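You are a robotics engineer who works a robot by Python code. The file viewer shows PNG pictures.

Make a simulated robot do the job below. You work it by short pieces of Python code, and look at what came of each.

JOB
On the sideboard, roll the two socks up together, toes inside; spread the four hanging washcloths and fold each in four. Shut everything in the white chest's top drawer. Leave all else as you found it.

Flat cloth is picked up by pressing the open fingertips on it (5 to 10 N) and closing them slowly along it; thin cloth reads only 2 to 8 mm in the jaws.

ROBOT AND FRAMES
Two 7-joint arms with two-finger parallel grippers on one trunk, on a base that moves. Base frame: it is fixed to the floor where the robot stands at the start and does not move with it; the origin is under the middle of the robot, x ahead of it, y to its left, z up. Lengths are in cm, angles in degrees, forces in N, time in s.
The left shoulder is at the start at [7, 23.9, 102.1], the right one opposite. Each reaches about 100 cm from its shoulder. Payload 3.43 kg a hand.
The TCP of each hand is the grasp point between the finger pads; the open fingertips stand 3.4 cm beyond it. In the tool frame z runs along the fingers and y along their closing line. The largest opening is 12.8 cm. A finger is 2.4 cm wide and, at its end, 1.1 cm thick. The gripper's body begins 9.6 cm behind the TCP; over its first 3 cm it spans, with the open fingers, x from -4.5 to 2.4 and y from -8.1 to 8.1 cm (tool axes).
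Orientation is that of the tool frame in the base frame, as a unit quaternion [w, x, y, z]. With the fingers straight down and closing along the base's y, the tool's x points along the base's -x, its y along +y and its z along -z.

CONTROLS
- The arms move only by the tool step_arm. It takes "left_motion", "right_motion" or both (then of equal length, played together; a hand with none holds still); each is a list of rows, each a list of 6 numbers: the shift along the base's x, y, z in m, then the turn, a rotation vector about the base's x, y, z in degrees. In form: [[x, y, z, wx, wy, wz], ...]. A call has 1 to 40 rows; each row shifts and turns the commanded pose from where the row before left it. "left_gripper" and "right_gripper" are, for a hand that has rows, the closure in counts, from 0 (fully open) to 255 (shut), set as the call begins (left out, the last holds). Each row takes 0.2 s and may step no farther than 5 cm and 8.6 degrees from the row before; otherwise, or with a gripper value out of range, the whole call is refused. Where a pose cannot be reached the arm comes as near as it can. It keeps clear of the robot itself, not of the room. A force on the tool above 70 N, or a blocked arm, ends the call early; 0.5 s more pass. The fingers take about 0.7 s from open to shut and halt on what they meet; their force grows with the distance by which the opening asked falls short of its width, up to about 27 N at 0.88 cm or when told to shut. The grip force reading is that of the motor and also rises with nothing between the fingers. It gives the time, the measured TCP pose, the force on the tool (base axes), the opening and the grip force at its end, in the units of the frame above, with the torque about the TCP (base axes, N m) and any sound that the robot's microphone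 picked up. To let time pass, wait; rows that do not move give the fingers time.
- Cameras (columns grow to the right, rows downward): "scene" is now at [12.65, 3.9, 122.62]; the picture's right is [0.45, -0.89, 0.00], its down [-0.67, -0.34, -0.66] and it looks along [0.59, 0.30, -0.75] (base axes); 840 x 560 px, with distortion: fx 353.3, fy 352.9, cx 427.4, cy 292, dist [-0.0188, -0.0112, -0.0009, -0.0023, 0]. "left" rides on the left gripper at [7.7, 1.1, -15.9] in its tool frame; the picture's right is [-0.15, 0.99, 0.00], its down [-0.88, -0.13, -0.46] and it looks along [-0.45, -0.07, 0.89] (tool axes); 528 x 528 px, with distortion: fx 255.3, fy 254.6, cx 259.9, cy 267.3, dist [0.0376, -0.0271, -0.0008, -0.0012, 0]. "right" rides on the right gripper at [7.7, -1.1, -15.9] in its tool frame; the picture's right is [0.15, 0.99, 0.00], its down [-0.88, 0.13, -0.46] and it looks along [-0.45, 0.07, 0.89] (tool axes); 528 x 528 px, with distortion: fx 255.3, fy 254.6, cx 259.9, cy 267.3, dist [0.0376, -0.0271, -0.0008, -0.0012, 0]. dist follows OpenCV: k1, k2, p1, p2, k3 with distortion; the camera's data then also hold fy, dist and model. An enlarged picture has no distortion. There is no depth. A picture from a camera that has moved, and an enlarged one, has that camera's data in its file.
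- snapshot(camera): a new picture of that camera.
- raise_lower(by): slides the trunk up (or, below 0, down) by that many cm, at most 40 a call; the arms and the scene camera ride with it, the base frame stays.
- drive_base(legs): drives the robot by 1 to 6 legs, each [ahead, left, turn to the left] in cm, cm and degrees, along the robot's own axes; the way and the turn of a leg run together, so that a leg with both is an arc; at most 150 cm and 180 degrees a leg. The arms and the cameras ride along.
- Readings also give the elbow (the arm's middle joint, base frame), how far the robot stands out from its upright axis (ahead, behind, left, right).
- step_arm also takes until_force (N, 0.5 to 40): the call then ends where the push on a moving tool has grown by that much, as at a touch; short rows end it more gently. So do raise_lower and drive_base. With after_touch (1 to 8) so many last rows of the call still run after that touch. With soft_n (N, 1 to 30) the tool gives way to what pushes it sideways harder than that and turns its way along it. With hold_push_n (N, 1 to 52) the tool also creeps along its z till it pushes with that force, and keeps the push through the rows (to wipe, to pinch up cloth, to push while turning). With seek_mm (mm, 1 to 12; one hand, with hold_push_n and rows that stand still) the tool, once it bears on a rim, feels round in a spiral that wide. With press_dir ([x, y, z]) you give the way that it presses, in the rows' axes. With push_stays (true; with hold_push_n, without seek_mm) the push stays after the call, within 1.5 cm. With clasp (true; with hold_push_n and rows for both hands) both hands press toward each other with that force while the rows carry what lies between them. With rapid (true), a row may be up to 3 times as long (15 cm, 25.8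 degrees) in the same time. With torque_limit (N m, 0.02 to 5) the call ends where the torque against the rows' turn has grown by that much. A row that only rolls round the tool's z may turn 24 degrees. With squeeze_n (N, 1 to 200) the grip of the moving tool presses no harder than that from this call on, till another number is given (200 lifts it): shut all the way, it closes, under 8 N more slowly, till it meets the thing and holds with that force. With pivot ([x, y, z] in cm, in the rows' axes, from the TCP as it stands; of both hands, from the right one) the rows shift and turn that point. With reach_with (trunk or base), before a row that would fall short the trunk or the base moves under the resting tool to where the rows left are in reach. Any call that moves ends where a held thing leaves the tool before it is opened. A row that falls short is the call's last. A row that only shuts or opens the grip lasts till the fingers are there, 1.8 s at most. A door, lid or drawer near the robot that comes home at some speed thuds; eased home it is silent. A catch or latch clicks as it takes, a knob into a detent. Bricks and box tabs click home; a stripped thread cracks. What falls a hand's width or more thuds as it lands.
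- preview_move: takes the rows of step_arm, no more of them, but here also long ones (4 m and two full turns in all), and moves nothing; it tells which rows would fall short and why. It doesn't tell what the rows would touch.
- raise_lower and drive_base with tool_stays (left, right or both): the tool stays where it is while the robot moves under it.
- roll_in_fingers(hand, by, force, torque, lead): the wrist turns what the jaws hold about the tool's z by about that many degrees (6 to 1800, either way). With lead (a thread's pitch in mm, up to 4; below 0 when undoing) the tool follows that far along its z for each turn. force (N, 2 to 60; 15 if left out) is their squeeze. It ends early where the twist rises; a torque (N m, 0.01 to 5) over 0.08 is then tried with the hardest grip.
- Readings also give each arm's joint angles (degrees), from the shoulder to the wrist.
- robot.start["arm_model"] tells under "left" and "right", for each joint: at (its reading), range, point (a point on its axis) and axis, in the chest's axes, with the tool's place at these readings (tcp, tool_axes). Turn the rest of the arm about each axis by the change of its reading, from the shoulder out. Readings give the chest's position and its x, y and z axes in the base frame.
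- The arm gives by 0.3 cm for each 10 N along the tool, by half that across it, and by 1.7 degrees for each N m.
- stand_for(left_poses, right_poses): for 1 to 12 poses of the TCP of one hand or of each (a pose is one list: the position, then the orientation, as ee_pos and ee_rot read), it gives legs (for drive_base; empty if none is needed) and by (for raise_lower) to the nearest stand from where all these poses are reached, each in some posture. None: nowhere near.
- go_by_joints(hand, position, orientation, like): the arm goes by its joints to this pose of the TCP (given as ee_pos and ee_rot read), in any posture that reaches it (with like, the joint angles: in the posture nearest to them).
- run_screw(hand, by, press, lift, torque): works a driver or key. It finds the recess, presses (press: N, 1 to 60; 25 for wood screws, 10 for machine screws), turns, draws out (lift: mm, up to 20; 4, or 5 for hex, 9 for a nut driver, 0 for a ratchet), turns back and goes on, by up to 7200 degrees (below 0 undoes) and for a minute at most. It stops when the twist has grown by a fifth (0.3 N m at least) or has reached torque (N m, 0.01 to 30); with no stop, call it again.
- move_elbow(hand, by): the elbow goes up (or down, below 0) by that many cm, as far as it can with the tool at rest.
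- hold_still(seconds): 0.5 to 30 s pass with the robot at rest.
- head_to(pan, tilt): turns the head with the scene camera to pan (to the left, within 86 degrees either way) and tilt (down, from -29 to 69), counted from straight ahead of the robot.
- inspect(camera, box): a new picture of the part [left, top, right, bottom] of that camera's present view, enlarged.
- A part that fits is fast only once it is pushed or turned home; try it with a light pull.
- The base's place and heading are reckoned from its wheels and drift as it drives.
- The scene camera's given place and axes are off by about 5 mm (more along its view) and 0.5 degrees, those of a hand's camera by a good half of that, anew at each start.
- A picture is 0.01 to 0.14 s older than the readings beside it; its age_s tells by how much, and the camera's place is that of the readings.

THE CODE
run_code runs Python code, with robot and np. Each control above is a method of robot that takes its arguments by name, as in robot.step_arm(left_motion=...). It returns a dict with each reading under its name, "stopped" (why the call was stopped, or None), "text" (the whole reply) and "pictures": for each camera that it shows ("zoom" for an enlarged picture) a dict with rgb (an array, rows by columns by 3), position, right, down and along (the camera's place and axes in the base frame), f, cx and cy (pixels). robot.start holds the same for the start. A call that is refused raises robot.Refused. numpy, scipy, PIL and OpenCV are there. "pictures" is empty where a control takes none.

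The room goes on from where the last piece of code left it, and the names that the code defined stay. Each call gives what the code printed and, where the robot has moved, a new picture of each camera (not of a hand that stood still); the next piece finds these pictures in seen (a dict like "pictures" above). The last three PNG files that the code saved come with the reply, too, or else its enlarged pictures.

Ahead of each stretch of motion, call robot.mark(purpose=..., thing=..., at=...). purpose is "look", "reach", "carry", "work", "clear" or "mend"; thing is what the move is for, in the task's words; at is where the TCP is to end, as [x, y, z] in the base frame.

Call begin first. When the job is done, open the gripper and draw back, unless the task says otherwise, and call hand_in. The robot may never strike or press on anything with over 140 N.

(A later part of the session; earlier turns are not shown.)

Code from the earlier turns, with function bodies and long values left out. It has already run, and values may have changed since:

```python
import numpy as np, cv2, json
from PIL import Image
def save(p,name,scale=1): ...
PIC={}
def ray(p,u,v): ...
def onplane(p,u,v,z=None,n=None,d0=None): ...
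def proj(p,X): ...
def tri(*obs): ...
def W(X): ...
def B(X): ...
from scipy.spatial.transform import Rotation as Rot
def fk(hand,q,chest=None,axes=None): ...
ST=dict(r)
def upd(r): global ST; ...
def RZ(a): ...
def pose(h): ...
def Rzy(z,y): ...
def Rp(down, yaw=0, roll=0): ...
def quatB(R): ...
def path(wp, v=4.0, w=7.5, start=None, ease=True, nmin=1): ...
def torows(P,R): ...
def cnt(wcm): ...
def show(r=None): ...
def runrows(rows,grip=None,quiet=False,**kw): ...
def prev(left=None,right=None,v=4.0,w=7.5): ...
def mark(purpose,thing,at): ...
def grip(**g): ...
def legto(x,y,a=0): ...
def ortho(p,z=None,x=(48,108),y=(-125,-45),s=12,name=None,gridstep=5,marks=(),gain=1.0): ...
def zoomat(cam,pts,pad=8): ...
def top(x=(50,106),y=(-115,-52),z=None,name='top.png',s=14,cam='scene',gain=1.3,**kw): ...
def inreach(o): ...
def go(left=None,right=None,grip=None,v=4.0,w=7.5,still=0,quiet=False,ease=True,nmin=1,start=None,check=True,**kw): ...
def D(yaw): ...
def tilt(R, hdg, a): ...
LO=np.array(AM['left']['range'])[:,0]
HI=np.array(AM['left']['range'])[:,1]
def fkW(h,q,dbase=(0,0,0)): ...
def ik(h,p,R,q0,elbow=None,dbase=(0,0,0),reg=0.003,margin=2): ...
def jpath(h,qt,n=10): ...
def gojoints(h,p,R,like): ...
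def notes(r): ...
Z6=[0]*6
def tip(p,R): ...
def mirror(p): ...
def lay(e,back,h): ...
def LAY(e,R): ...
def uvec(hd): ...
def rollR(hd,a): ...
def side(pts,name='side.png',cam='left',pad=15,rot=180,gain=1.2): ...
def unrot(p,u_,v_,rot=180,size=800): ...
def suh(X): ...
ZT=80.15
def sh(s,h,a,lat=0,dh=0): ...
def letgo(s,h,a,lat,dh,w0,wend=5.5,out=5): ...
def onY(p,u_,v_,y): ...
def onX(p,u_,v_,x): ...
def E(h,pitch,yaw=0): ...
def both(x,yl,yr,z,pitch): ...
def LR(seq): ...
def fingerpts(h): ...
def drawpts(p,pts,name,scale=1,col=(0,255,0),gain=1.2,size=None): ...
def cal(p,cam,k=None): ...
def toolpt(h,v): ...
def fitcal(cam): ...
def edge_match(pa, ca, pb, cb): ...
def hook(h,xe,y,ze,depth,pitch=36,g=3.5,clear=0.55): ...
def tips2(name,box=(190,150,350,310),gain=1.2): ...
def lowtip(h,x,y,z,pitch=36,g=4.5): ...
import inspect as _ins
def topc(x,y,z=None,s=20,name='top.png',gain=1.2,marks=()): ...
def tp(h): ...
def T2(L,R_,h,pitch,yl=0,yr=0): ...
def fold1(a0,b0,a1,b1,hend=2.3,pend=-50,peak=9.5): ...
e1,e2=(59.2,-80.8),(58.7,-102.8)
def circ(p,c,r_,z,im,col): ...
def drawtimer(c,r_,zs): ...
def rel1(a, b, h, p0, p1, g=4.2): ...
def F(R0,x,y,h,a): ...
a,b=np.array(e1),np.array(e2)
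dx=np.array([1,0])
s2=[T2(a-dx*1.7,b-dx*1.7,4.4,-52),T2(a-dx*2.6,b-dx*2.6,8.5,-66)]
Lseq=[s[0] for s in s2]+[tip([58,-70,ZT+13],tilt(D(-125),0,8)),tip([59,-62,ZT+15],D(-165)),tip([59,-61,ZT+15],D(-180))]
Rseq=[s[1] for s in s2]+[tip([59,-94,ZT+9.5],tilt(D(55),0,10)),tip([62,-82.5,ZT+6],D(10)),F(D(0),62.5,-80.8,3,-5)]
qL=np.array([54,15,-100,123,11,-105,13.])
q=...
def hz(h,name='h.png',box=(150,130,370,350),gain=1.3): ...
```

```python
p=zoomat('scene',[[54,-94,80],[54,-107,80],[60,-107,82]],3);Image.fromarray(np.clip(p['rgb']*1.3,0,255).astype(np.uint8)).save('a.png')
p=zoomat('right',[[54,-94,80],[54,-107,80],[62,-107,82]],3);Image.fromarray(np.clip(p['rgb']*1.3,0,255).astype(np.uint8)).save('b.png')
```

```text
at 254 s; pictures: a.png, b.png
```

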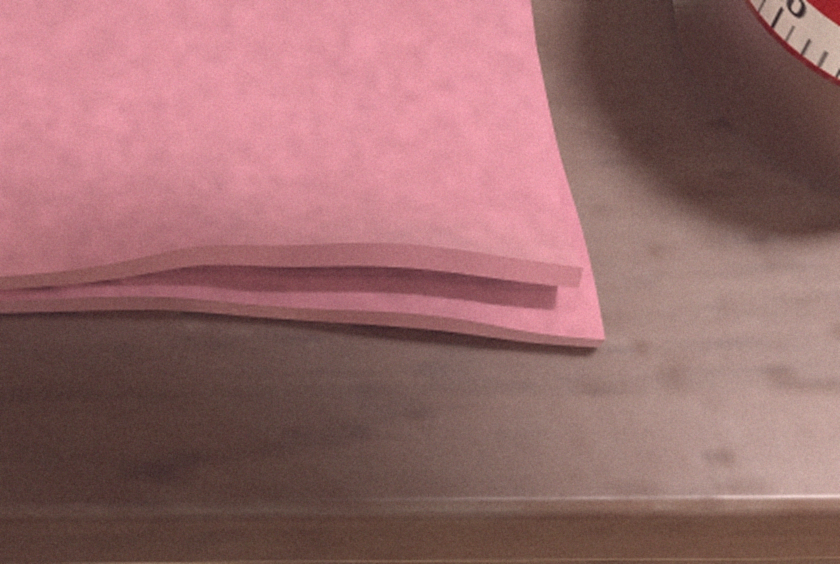

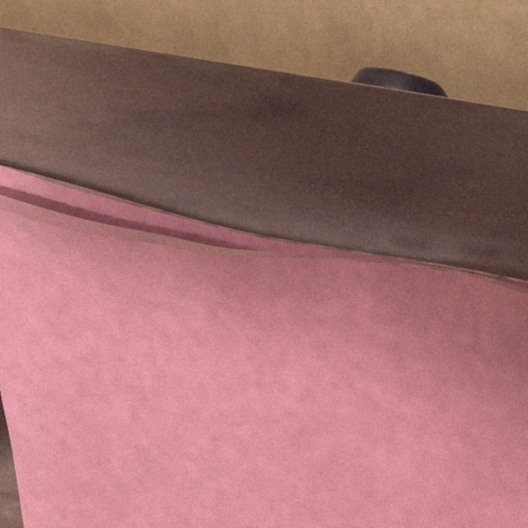

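```python
g2=(62.6,-80.9)
s=F(D(0),*g2,0.6,-5)
mark('reach','pink washcloth',s[0])
r=go(right=[s],v=1.5,quiet=True)
r=runrows({'right':[Z6]*3},hold_push_n=5,quiet=True);print(tp('right'),W(ST['right_force']))
r=runrows({'right':[Z6]*6},{'right':0},hold_push_n=5,squeeze_n=20)
raw=topc((50,80),(-110,-74))
hz('right',box=(200,170,330,300))
```

```text
[ 62.63 -80.95  80.51] [0.02 0.61 2.6 ]
L p [ 59.01 -60.96  98.54] z [-0. -0. -1.] y [ 0. -1.  0.] F [-3.23 -4.97 -5.7 ] w 4.23 g 0.0 q [  84   44  -92  124   83  -87 -100] el [ 49. -29. 124.]
R p [ 62.66 -80.65  84.07] z [ 0.  -0.1 -1. ] y [ 0.   1.  -0.1] F [ 1.79 -0.76  5.7 ] w 0.66 g 17.2 q [ 60  14 -81  98  60 -99  80] el [  54. -111.  107.]
t 259.0 base [  9.31 -79.96] 0.4 chest z 128.02 out [60.0, 30.0, 58.0, 38.0] stopped None
at 259 s; pictures: scene, right, top.png, h.png
```

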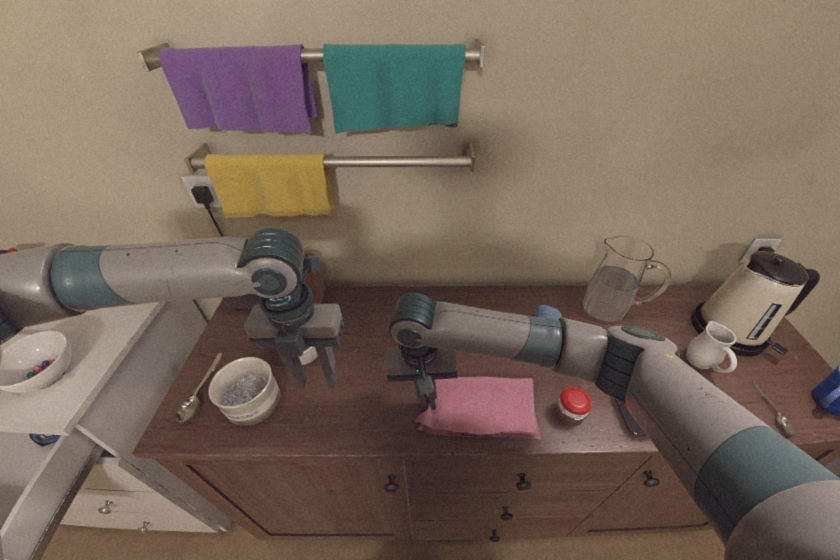

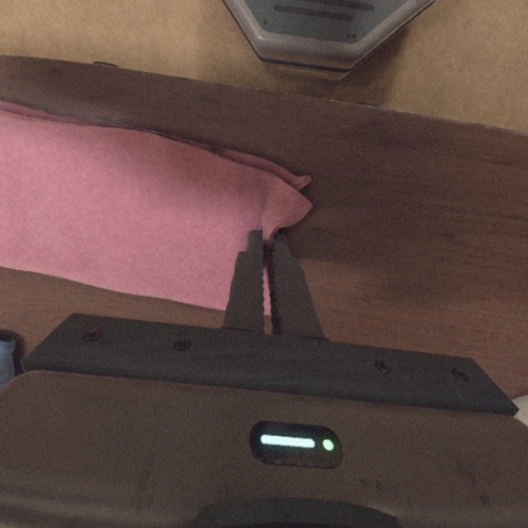

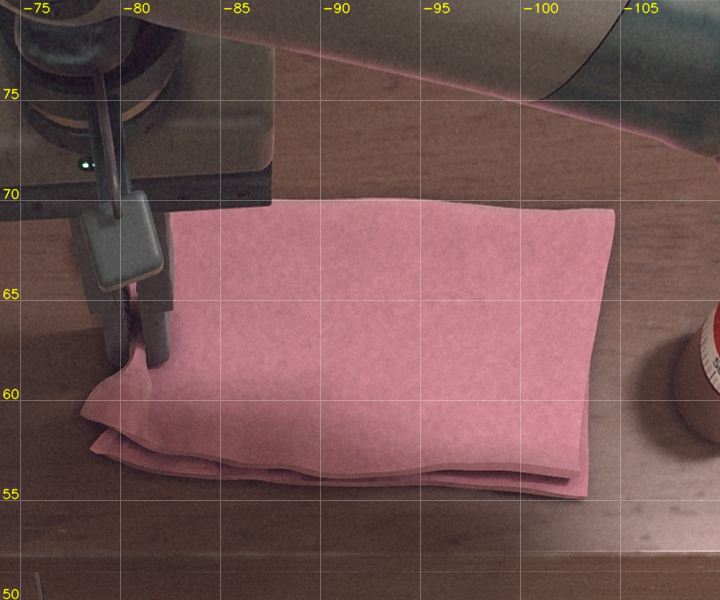

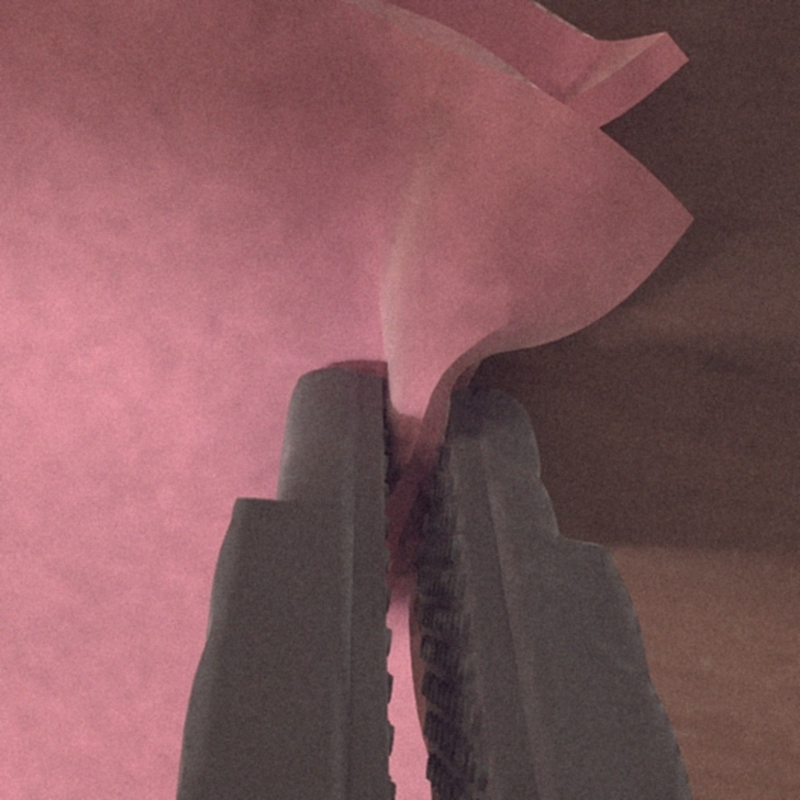

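```python
e3=(62.2,-100.4)
def fold2(R0,g,e,sg=1,hend=2.8,aend=40,peak=9.0):
    g,e=np.array(g),np.array(e)
    f=lambda t,h,a:F(R0,*(g+(e-g)*t),h,sg*a)
    return [f(.1,3.4,-2),f(.3,6.8,8),f(.52,peak,18),f(.86,5.2,aend-5),f(1,hend,aend)]
seq=fold2(D(0),g2,e3)
prev(right=seq)
mark('work','fold pink washcloth',seq[-1][0])
r=go(right=seq[:2],v=2.2)
p=zoomat('scene',[[54,-76,80],[54,-106,80],[70,-106,82],[70,-76,90]],3);Image.fromarray(np.clip(p['rgb']*1.3,0,255).astype(np.uint8)).save('a.png')
hz('left',box=(350,30,528,230))
```

```text
8 rows: every row is in reach
L p [ 59.02 -60.99  98.54] z [-0. -0. -1.] y [ 0. -1.  0.] F [-2.48 -4.81 -6.  ] w 4.23 g 0.0 q [  84   44  -92  124   83  -87 -100] el [ 49. -29. 124.]
R p [ 62.44 -87.22  90.16] z [-0.    0.14 -0.99] y [-0.    0.99  0.14] F [ 0.51  0.51 -0.1 ] w 0.56 g 14.4 q [ 59  30 -71 111  67 -93  75] el [  51. -122.  109.]
t 260.8 base [  9.3  -79.96] 0.4 chest z 128.02 out [60.0, 30.0, 58.0, 50.0] stopped None
at 261 s; pictures: scene, right, a.png, h.png
```

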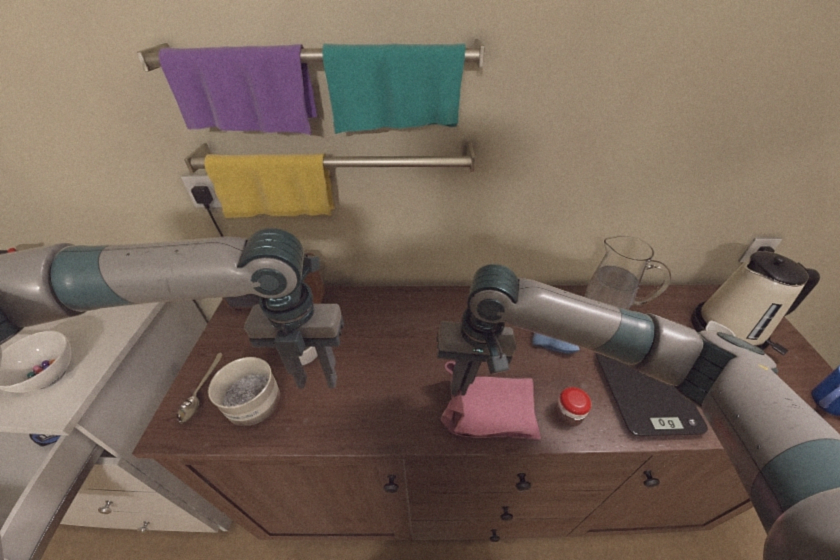

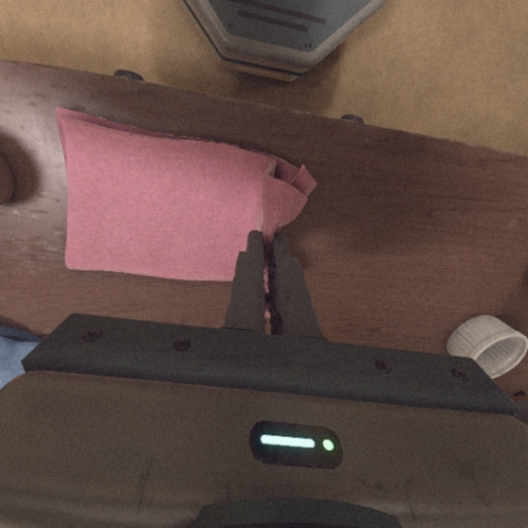

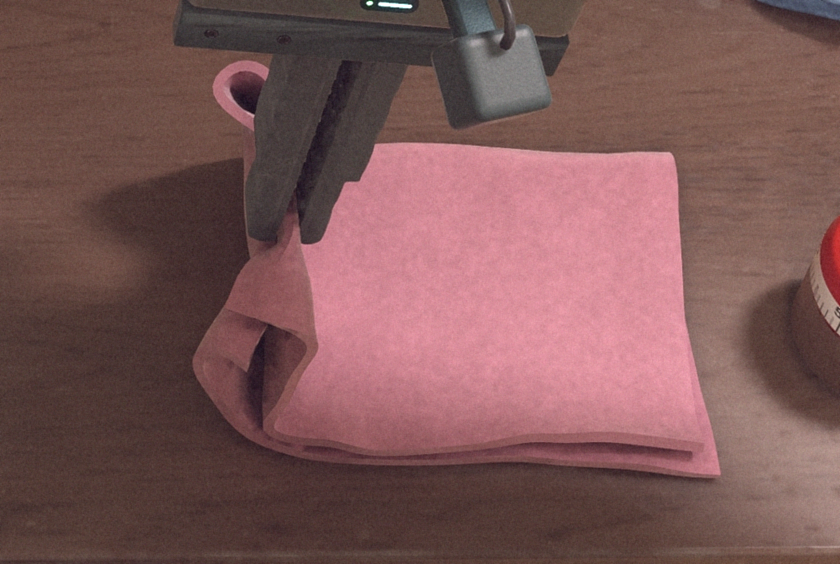

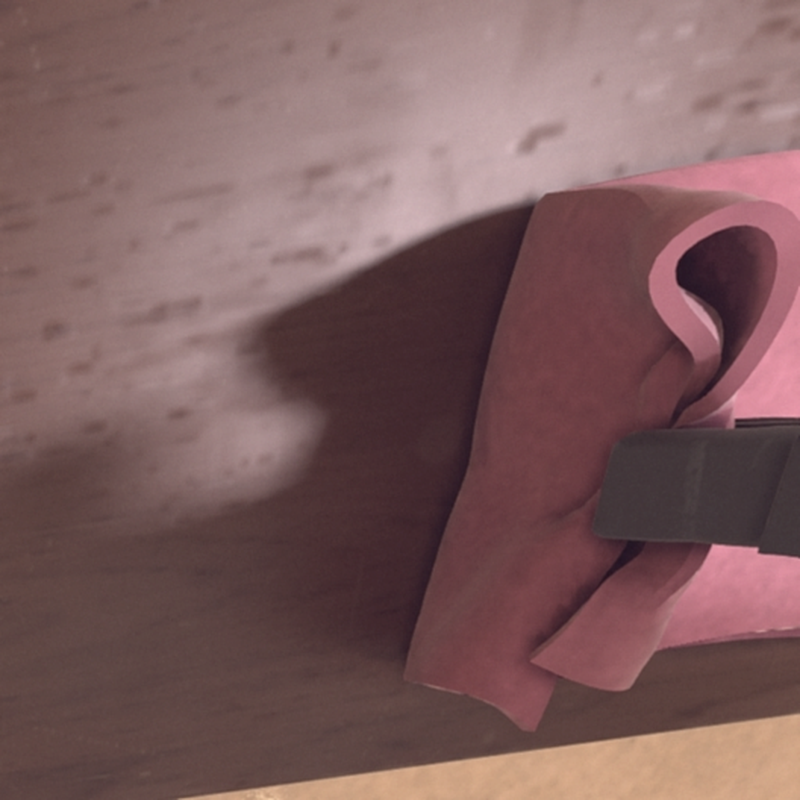

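```python
seq=fold2(D(0),g2,(62.2,-100.6))
r=go(right=seq[2:],v=[2.5,2.5,1.5])
p=zoomat('scene',[[54,-84,80],[54,-108,80],[70,-108,82],[70,-84,86]],3);Image.fromarray(np.clip(p['rgb']*1.3,0,255).astype(np.uint8)).save('a.png')
hz('right',box=(170,110,390,330))
```

```text
L p [ 59.02 -61.1   98.59] z [-0. -0. -1.] y [ 0. -1.  0.] F [-2.72 -4.46 -5.6 ] w 4.23 g 0.0 q [  84   44  -92  124   83  -87 -100] el [ 49. -29. 124.]
R p [  62.21 -102.83   85.54] z [ 0.01  0.65 -0.76] y [-0.    0.76  0.65] F [ 0.8   0.45 -1.  ] w 0.53 g 15.0 q [ 37  56 -56 104  95 -60  30] el [  35. -138.  108.]
t 264.0 base [  9.31 -79.96] 0.4 chest z 128.03 out [60.0, 30.0, 58.0, 66.0] stopped None
at 264 s; pictures: scene, right, a.png, h.png
```

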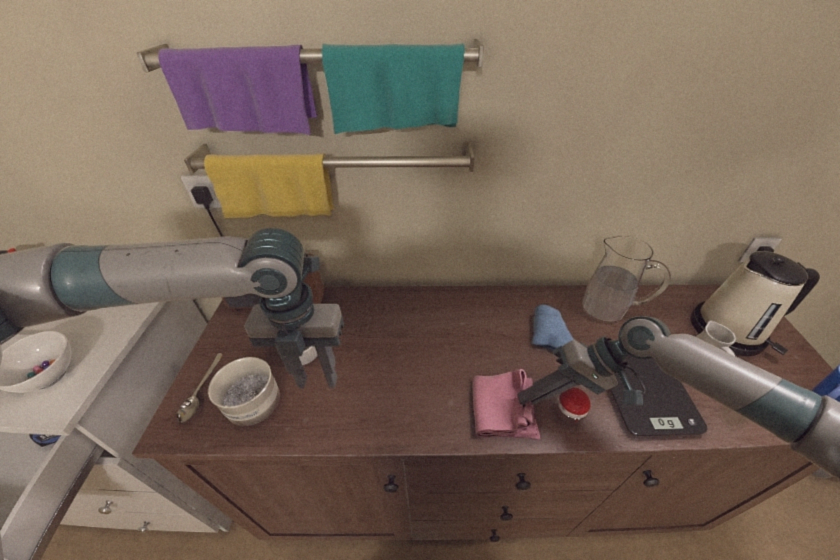

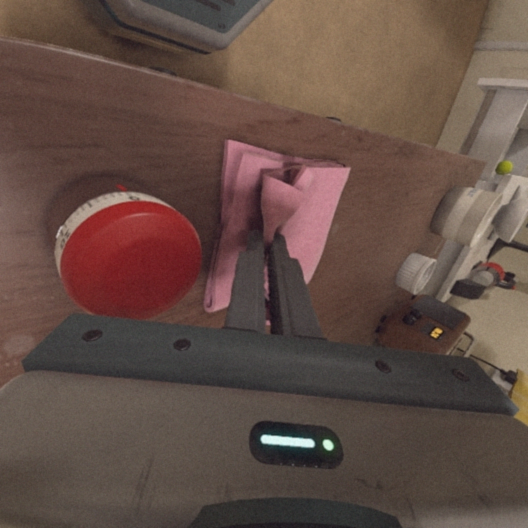

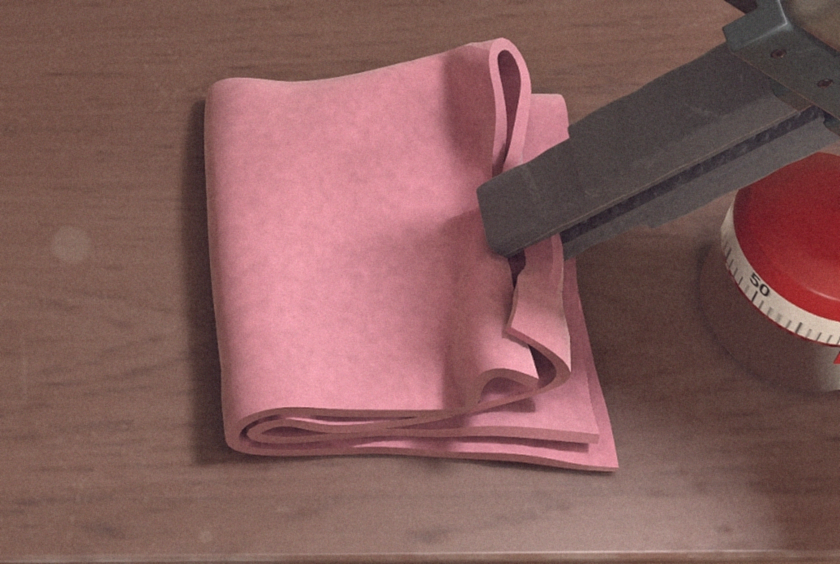

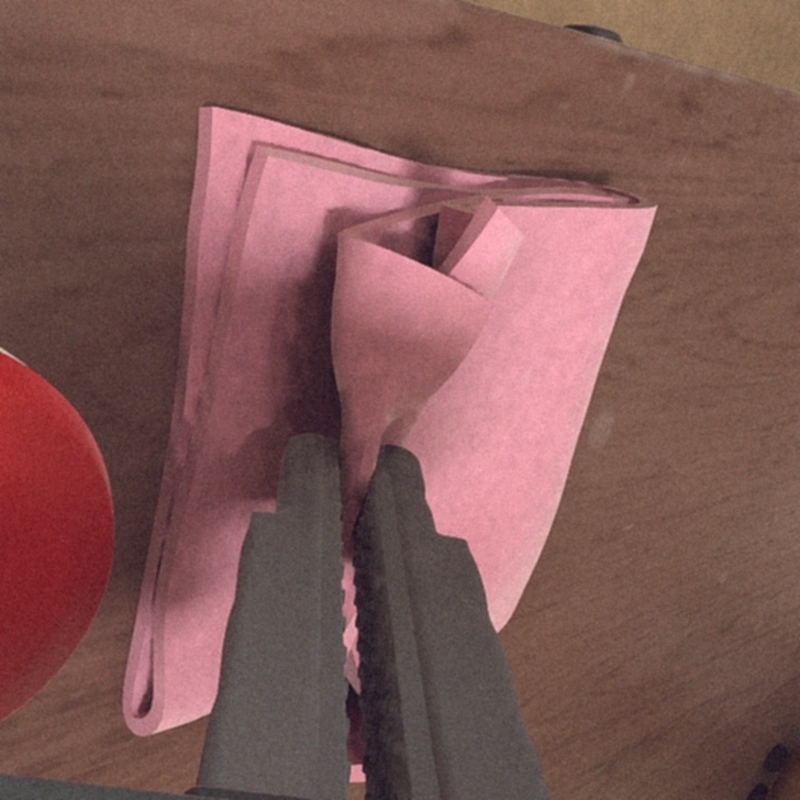

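```python
raw=topc((52,74),(-110,-84),z=ZT+1.0,s=32)
```

```text
at 264 s; pictures: top.png
```

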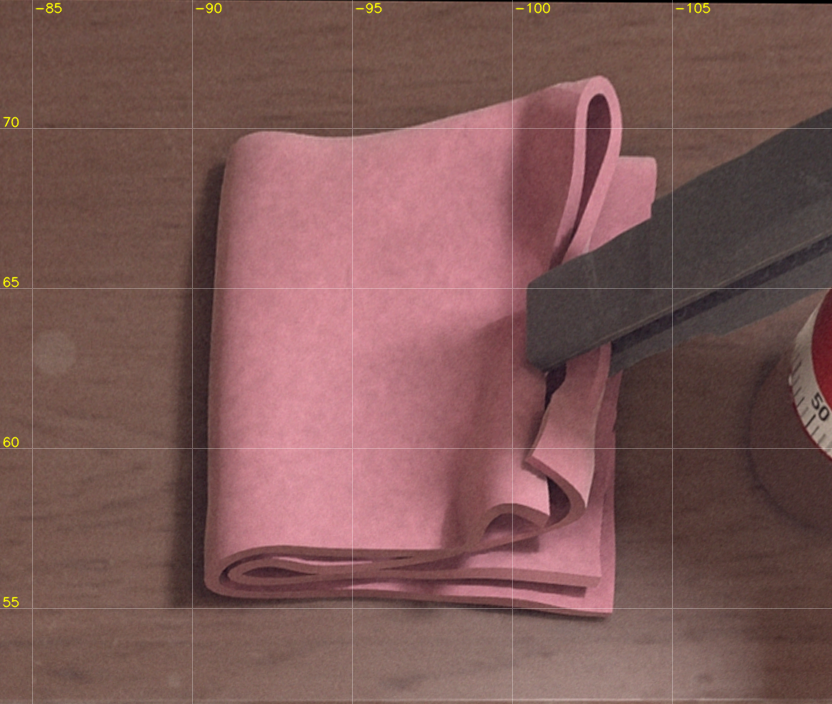

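```python
def rel2(R0,e,h,a,sg=1,g=4.2,extra=.6,out=2.2):
    k=g/2-.3;ny,nz=k*np.cos(np.radians(a)),k*np.sin(np.radians(a))
    x,y=e
    s1=[F(R0,x,y+sg*(ny-extra),h+nz,sg*a)]
    s2=[F(R0,x,y+sg*(ny-extra-out),h+nz+1.3,sg*(a-7)),F(R0,x,y+sg*(ny-extra-out-1.5),h+nz+7,sg*(a-18))]
    return s1,s2
s1,s2=rel2(D(0),(62.2,-100.6),2.8,40)
prev(right=s1+s2)
mark('clear','pink washcloth',s2[-1][0])
r=go(right=s1,grip={'right':4.2},nmin=2,still=1,quiet=True)
r=go(right=s2,v=[1.6,3])
raw=topc((52,74),(-110,-84),z=ZT+1.0,s=32)
hz('right',box=(170,110,390,330))
```

```text
4 rows: every row is in reach
L p [ 59.02 -61.09  98.58] z [-0. -0. -1.] y [ 0. -1.  0.] F [-2.99 -4.81 -5.8 ] w 4.23 g 0.1 q [  84   44  -92  124   83  -87 -100] el [ 49. -29. 124.]
R p [  62.28 -104.77   94.27] z [ 0.    0.38 -0.93] y [-0.    0.93  0.38] F [ 0.9   0.43 -0.2 ] w 4.23 g 0.0 q [ 52  57 -58 115  85 -79  51] el [  39. -138.  113.]
t 266.2 base [  9.3  -79.96] 0.4 chest z 128.03 out [60.0, 30.0, 58.0, 67.0] stopped None
at 266 s; pictures: scene, right, top.png, h.png
```

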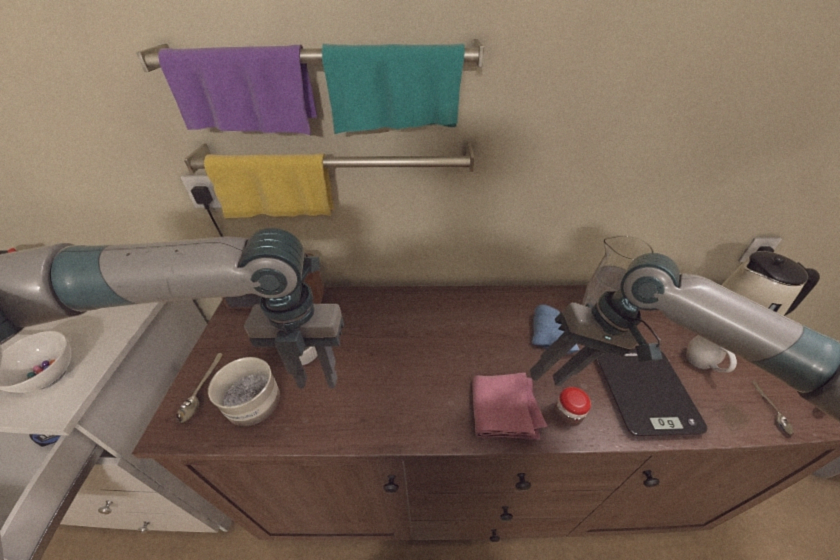

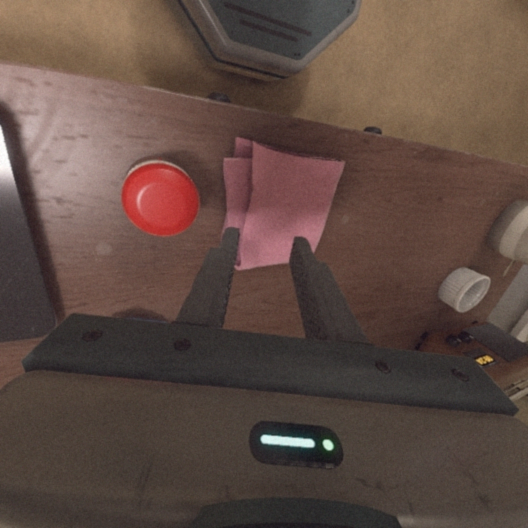

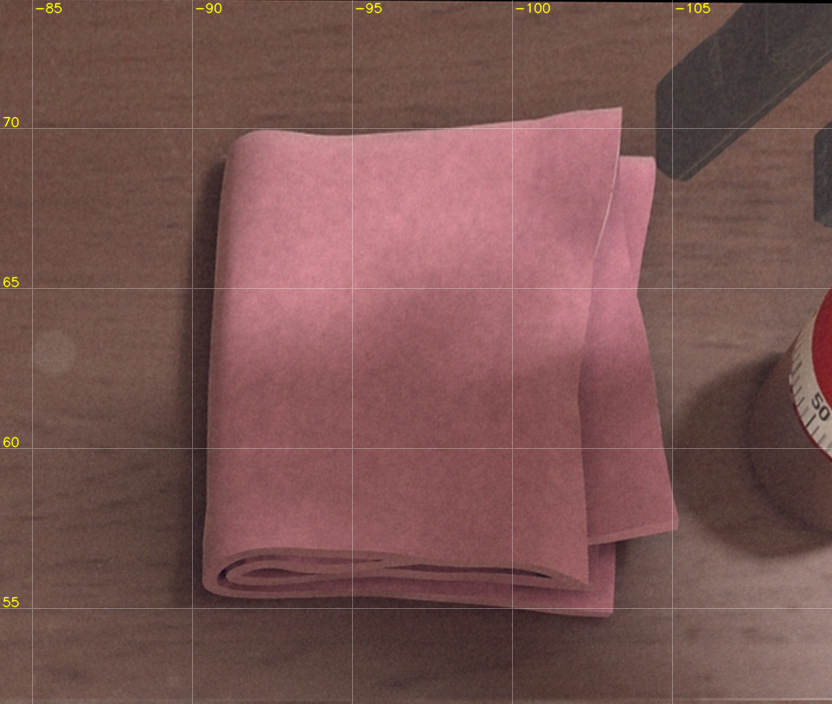

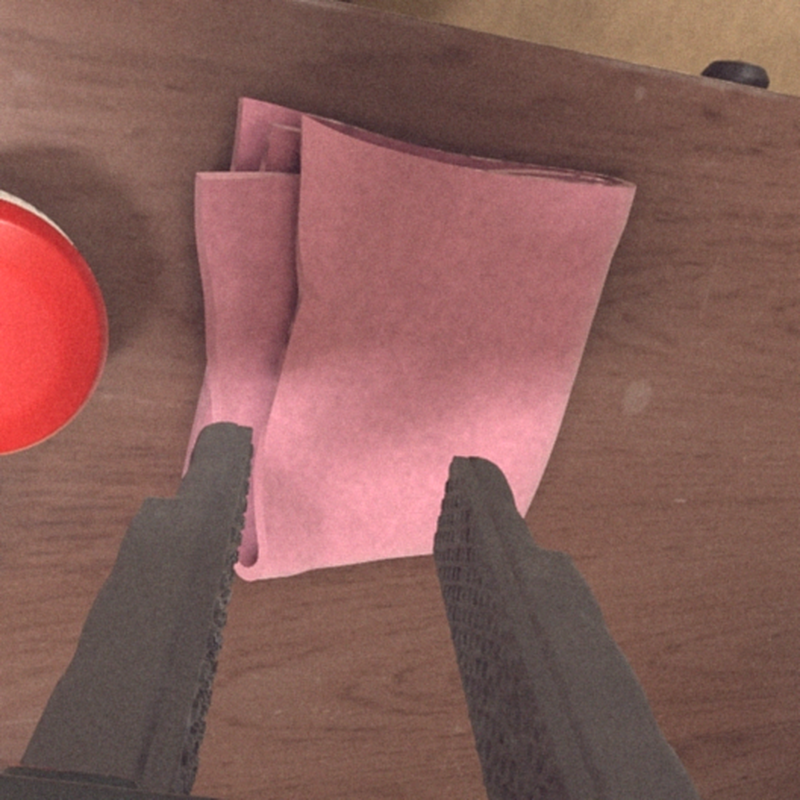

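```python
g3=(62.6,-92.0)
Lseq=[tip([61,-80,ZT+10],tilt(D(-180),90,-6)),F(D(-180),*g3,4.0,-10),F(D(-180),*g3,0.9,-10)]
Rseq=[tip([62,-110,ZT+16],tilt(D(20),90,12)),tip([62,-114,ZT+20],tilt(D(45),0,12)),(None,None)]
prev(left=Lseq,right=Rseq)
mark('reach','folded pink washcloth',Lseq[-1][0])
r=go(left=Lseq,right=Rseq,v=[4,3,1.5],grip={'left':4.6},quiet=True)
r=runrows({'left':[Z6]*3},hold_push_n=5,quiet=True);print(tp('left'),W(ST['left_force']))
hz('left',name='b.png',box=(180,150,340,310))
r=runrows({'left':[Z6]*6},{'left':0},hold_push_n=5,squeeze_n=20)
raw=topc((52,74),(-110,-84),z=ZT+1.0,s=32)
hz('left',box=(180,150,340,310))
```

```text
11 rows: every row is in reach
[ 62.65 -92.    80.64] [-4.64 -1.83  7.3 ]
L p [ 62.71 -91.61  84.24] z [ 0.01 -0.19 -0.98] y [-0.   -0.98  0.19] F [-2.16 -7.32  6.6 ] w 1.4 g 16.2 q [ 69   7 -94  91  69 -73 -95] el [ 57. -54. 112.]
R p [  61.32 -114.02  103.51] z [ 0.2  -0.01 -0.98] y [-0.69  0.71 -0.15] F [0.33 1.16 0.8 ] w 4.23 g 0.1 q [ 64  64 -60 128  74 -97  15] el [  37. -141.  120.]
t 273.0 base [  9.31 -79.96] 0.4 chest z 128.02 out [63.0, 30.0, 32.0, 69.0] stopped None
at 273 s; pictures: scene, right, left, b.png, top.png, h.png
```

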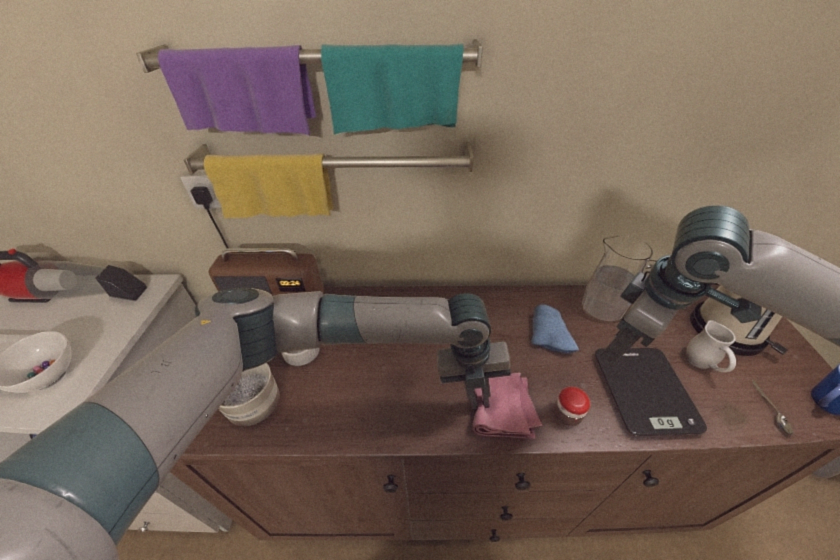

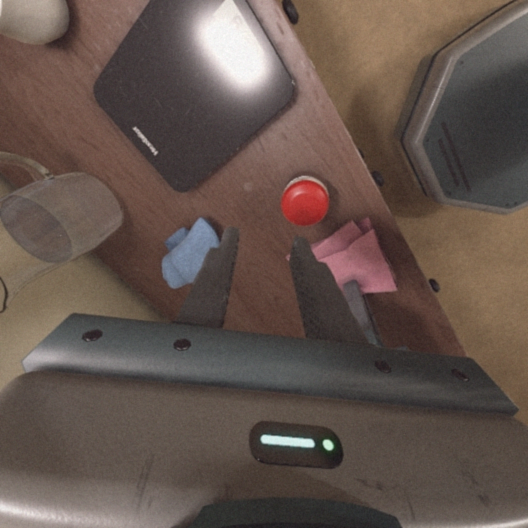

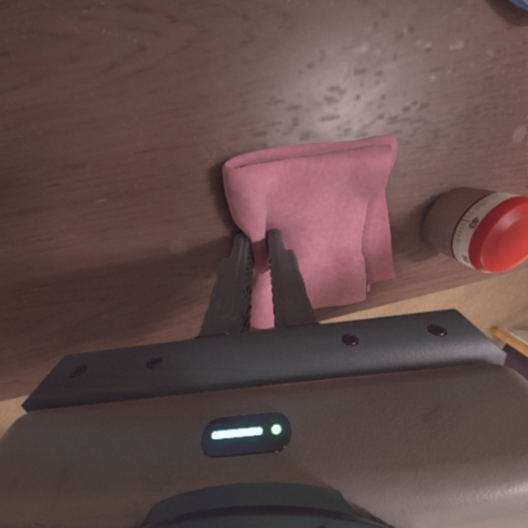

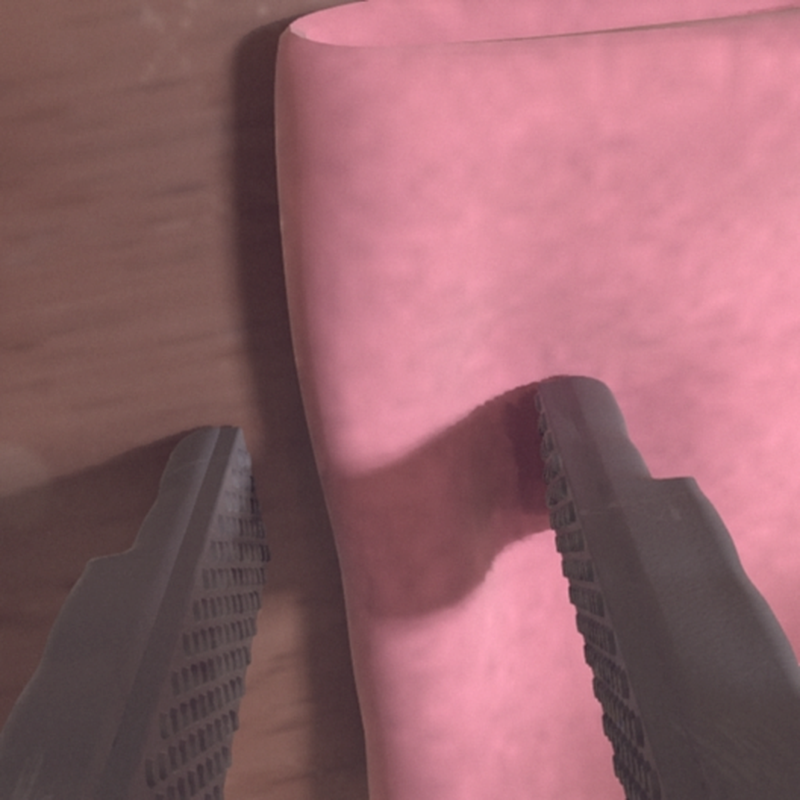

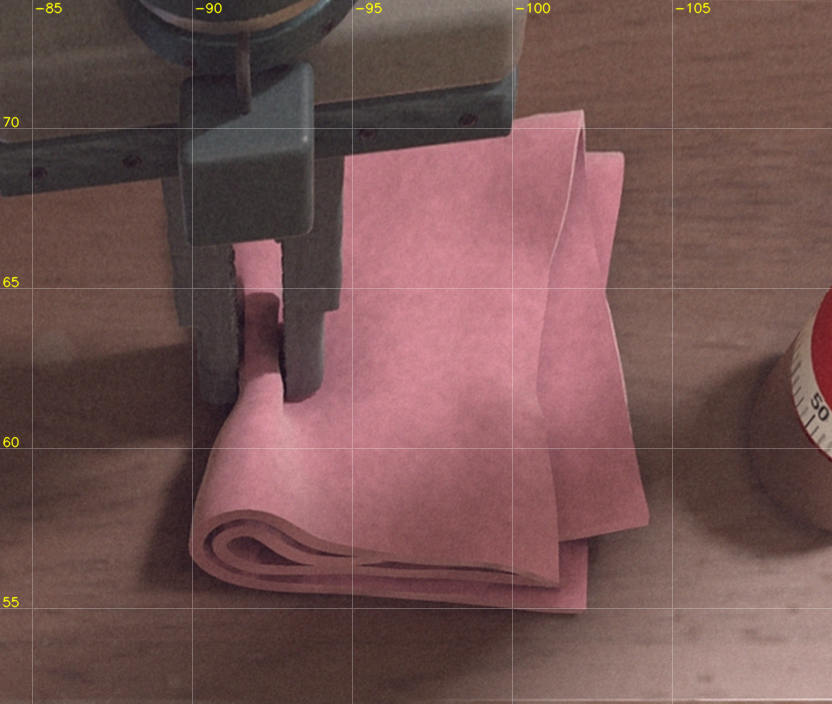

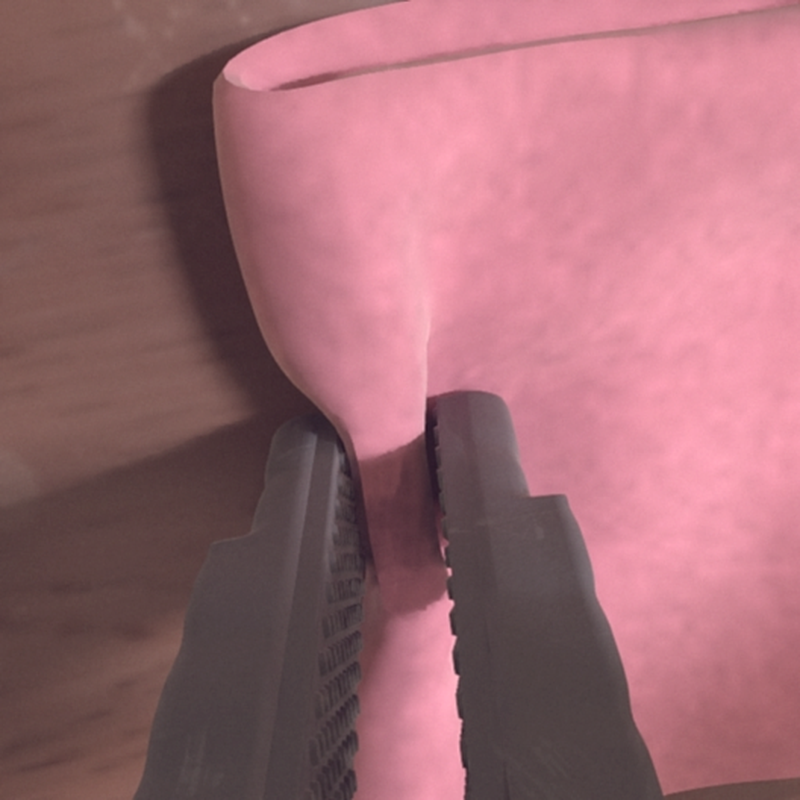

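```python
Lseq=[F(D(-180),62.6,-93,7,-8),tip([60,-88,ZT+16],D(-172)),tip([55,-76,ZT+21],D(-150))]
prev(left=Lseq)
mark('carry','folded pink washcloth',Lseq[-1][0])
r=go(left=Lseq,v=[2.5,3.5,4])
p=zoomat('scene',[[50,-64,88],[50,-90,88],[60,-90,106],[60,-64,106]],3);Image.fromarray(np.clip(p['rgb']*1.3,0,255).astype(np.uint8)).save('a.png')
```

```text
9 rows: every row is in reach
L p [ 54.96 -75.86 103.97] z [-0.01  0.01 -1.  ] y [ 0.5  -0.87 -0.02] F [-2.85 -4.63 -5.9 ] w 0.94 g 16.0 q [ 85  22 -84 123  88 -96 -50] el [ 57. -42. 125.]
R p [  61.35 -114.01  103.5 ] z [ 0.2  -0.01 -0.98] y [-0.69  0.71 -0.15] F [0.21 0.57 0.6 ] w 4.23 g 0.1 q [ 64  64 -60 128  74 -97  14] el [  37. -141.  120.]
t 276.1 base [  9.3  -79.97] 0.4 chest z 127.94 out [56.0, 30.0, 44.0, 69.0] stopped None
at 276 s; pictures: scene, left, a.png
```

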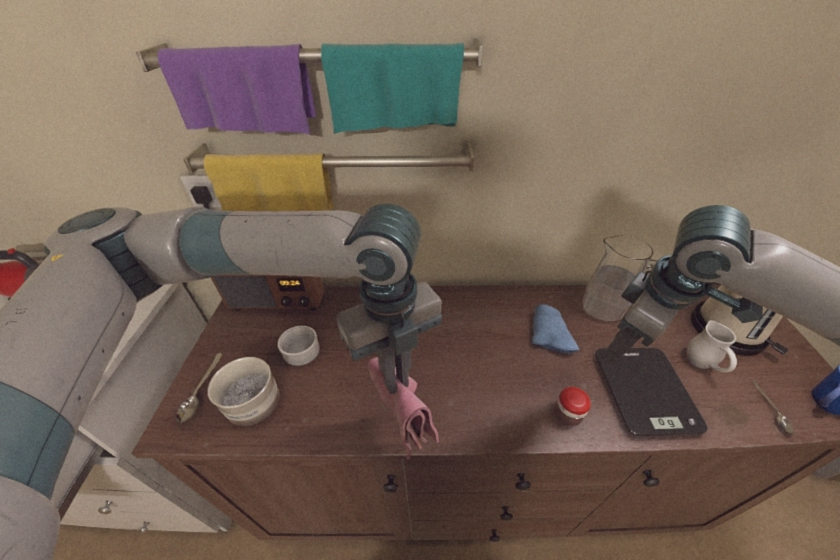

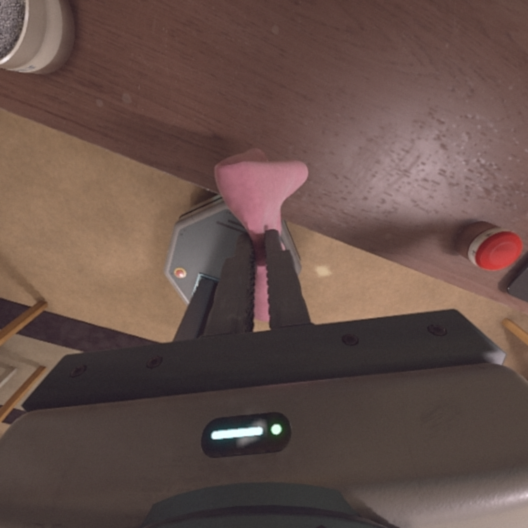

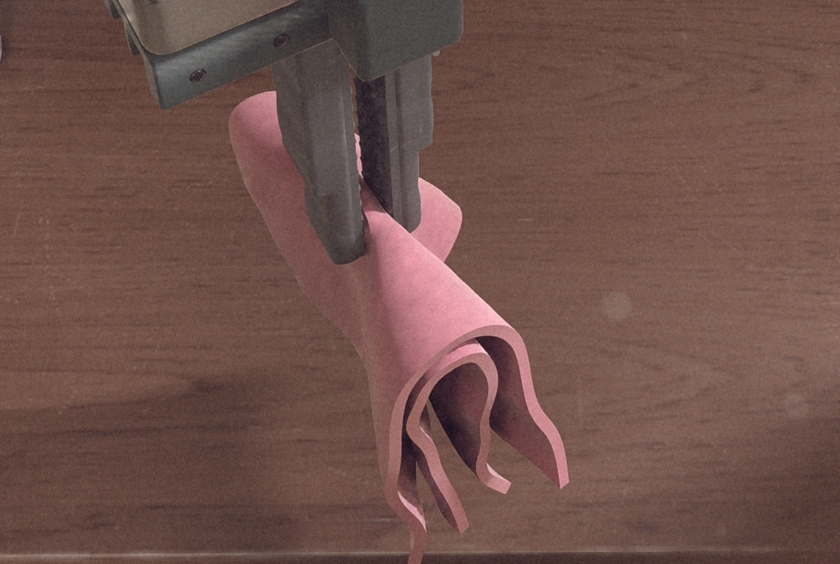

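```python
mark('carry','folded pink washcloth',pose('left')[0]+[0,23,0])
r=upd(robot.drive_base(legs=[legto(9.3,-57,0.4)]));notes(r)
r=upd(robot.head_to(pan=45,tilt=46));notes(r);show()
```

```text
L p [ 54.85 -52.78 103.95] z [-0.01  0.01 -1.  ] y [ 0.5  -0.87 -0.02] F [-3.11 -4.38 -6.2 ] w 0.94 g 15.7 q [ 85  22 -84 123  88 -96 -50] el [ 57. -19. 125.]
R p [ 61.28 -90.91 103.48] z [ 0.2  -0.01 -0.98] y [-0.69  0.71 -0.15] F [0.37 0.84 0.7 ] w 4.23 g 0.0 q [ 64  64 -60 128  74 -97  14] el [  37. -118.  120.]
t 280.8 base [  9.51 -56.69] 0.3 chest z 127.94 out [56.0, 30.0, 44.0, 69.0] stopped None
at 281 s; pictures: scene, right, left
```

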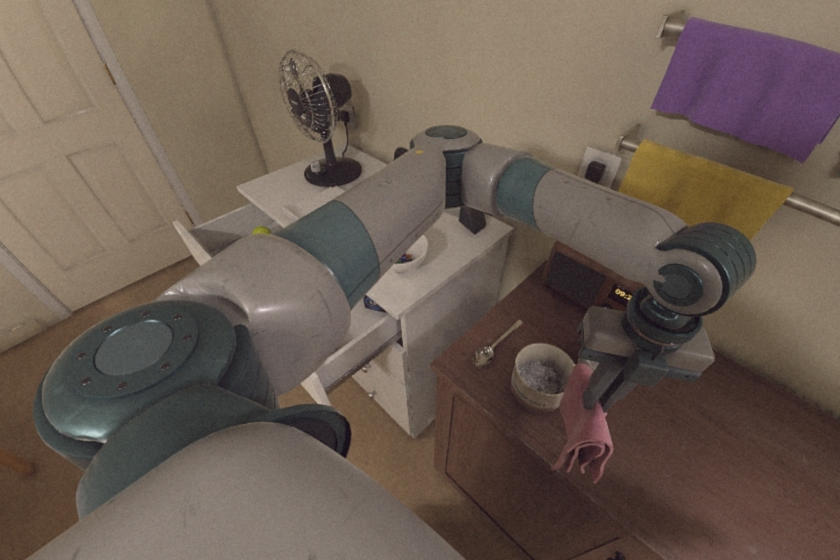

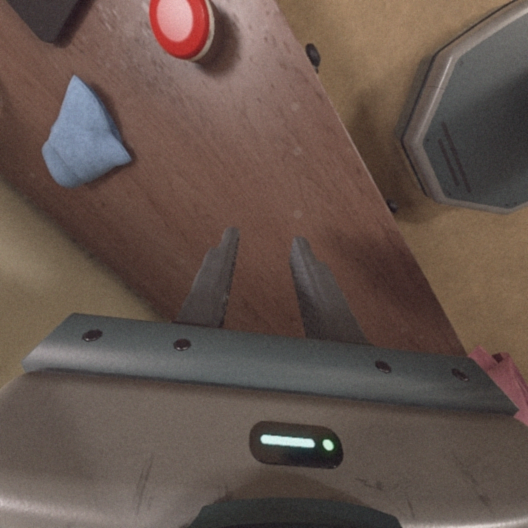

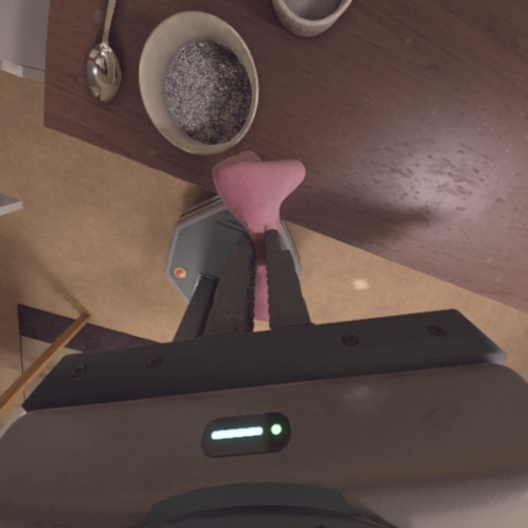

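```python
def G(x,y,z,a,yaw=0): return tip([x,y,z],tilt(D(yaw),90,a))
Lseq=[tip([51,-30,103],D(-112)),G(46,5,102,8,-55),G(44,34,96,28,-6),G(44,42,91,35,0)]
lay=[G(44,52,81.5,42),G(44,48,78,42),G(44,37.5,70.5,42)]
prev(left=Lseq,v=4.8,w=8.3);prev(left=Lseq+lay,v=4.8,w=8.3)
q=np.array(ST['left_joint angles'])
for p,R in Lseq+lay:
    q,e,el=ik('left',p,R,q);print(q,e,el)
```

```text
22 rows: every row is in reach
32 rows: every row is in reach
[ 85.7  59.5 -80.8 138.   92.7 -95.1 -34. ] 0.0 [ 41.   2. 127.]
[ 83.7  98.6 -83.7 118.6  83.5 -92.3 -35.5] 0.0 [ 13.   9. 129.]
[ 78.4  98.1 -94.2  83.6  64.7 -69.2 -12.4] 0.0 [ 14.   9. 129.]
[  72.6   91.4 -100.7   67.3   63.1  -53.8   -6.6] 0.0 [ 18.  10. 127.]
[ 44.9  64.6 -83.1  10.3  87.7 -32.4 -39. ] 0.5 [ 32.   4. 113.]
[ 42.1  71.6 -88.8  33.3  69.5 -32.4  -8.7] 0.01 [ 28.   6. 116.]
[ 35.7  73.5 -88.9  57.7  42.4 -40.5  28.3] 0.0 [ 25.   7. 116.]
at 281 s; pictures: scene
```

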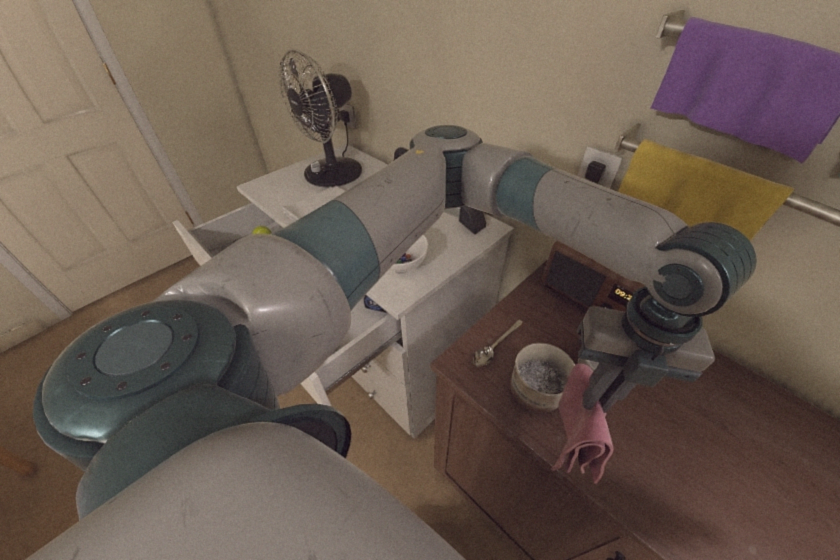

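```python
mark('carry','folded pink washcloth',Lseq[-1][0])
r=go(left=Lseq,v=4.6,w=8.2)
p=zoomat('scene',[[30,-5,66],[30,75,66],[56,75,86],[56,-5,86]],3);Image.fromarray(np.clip(p['rgb']*1.3,0,255).astype(np.uint8)).save('a.png');PIC['dr']=cal(p,'scene')
```

```text
L p [43.85 40.21 93.78] z [-0.01  0.58 -0.82] y [0.   0.82 0.58] F [-0.12  1.45 -0.3 ] w 0.91 g 14.1 q [ 72  92 -99  69  62 -55  -6] el [ 18.  10. 127.]
R p [ 61.26 -90.72 103.56] z [ 0.2  -0.01 -0.98] y [-0.69  0.71 -0.15] F [0.37 0.84 0.8 ] w 4.23 g 0.1 q [ 64  64 -60 128  74 -96  14] el [  37. -118.  120.]
t 286.2 base [  9.51 -56.69] 0.3 chest z 127.97 out [56.0, 30.0, 100.0, 69.0] stopped None
at 286 s; pictures: scene, left, a.png
```

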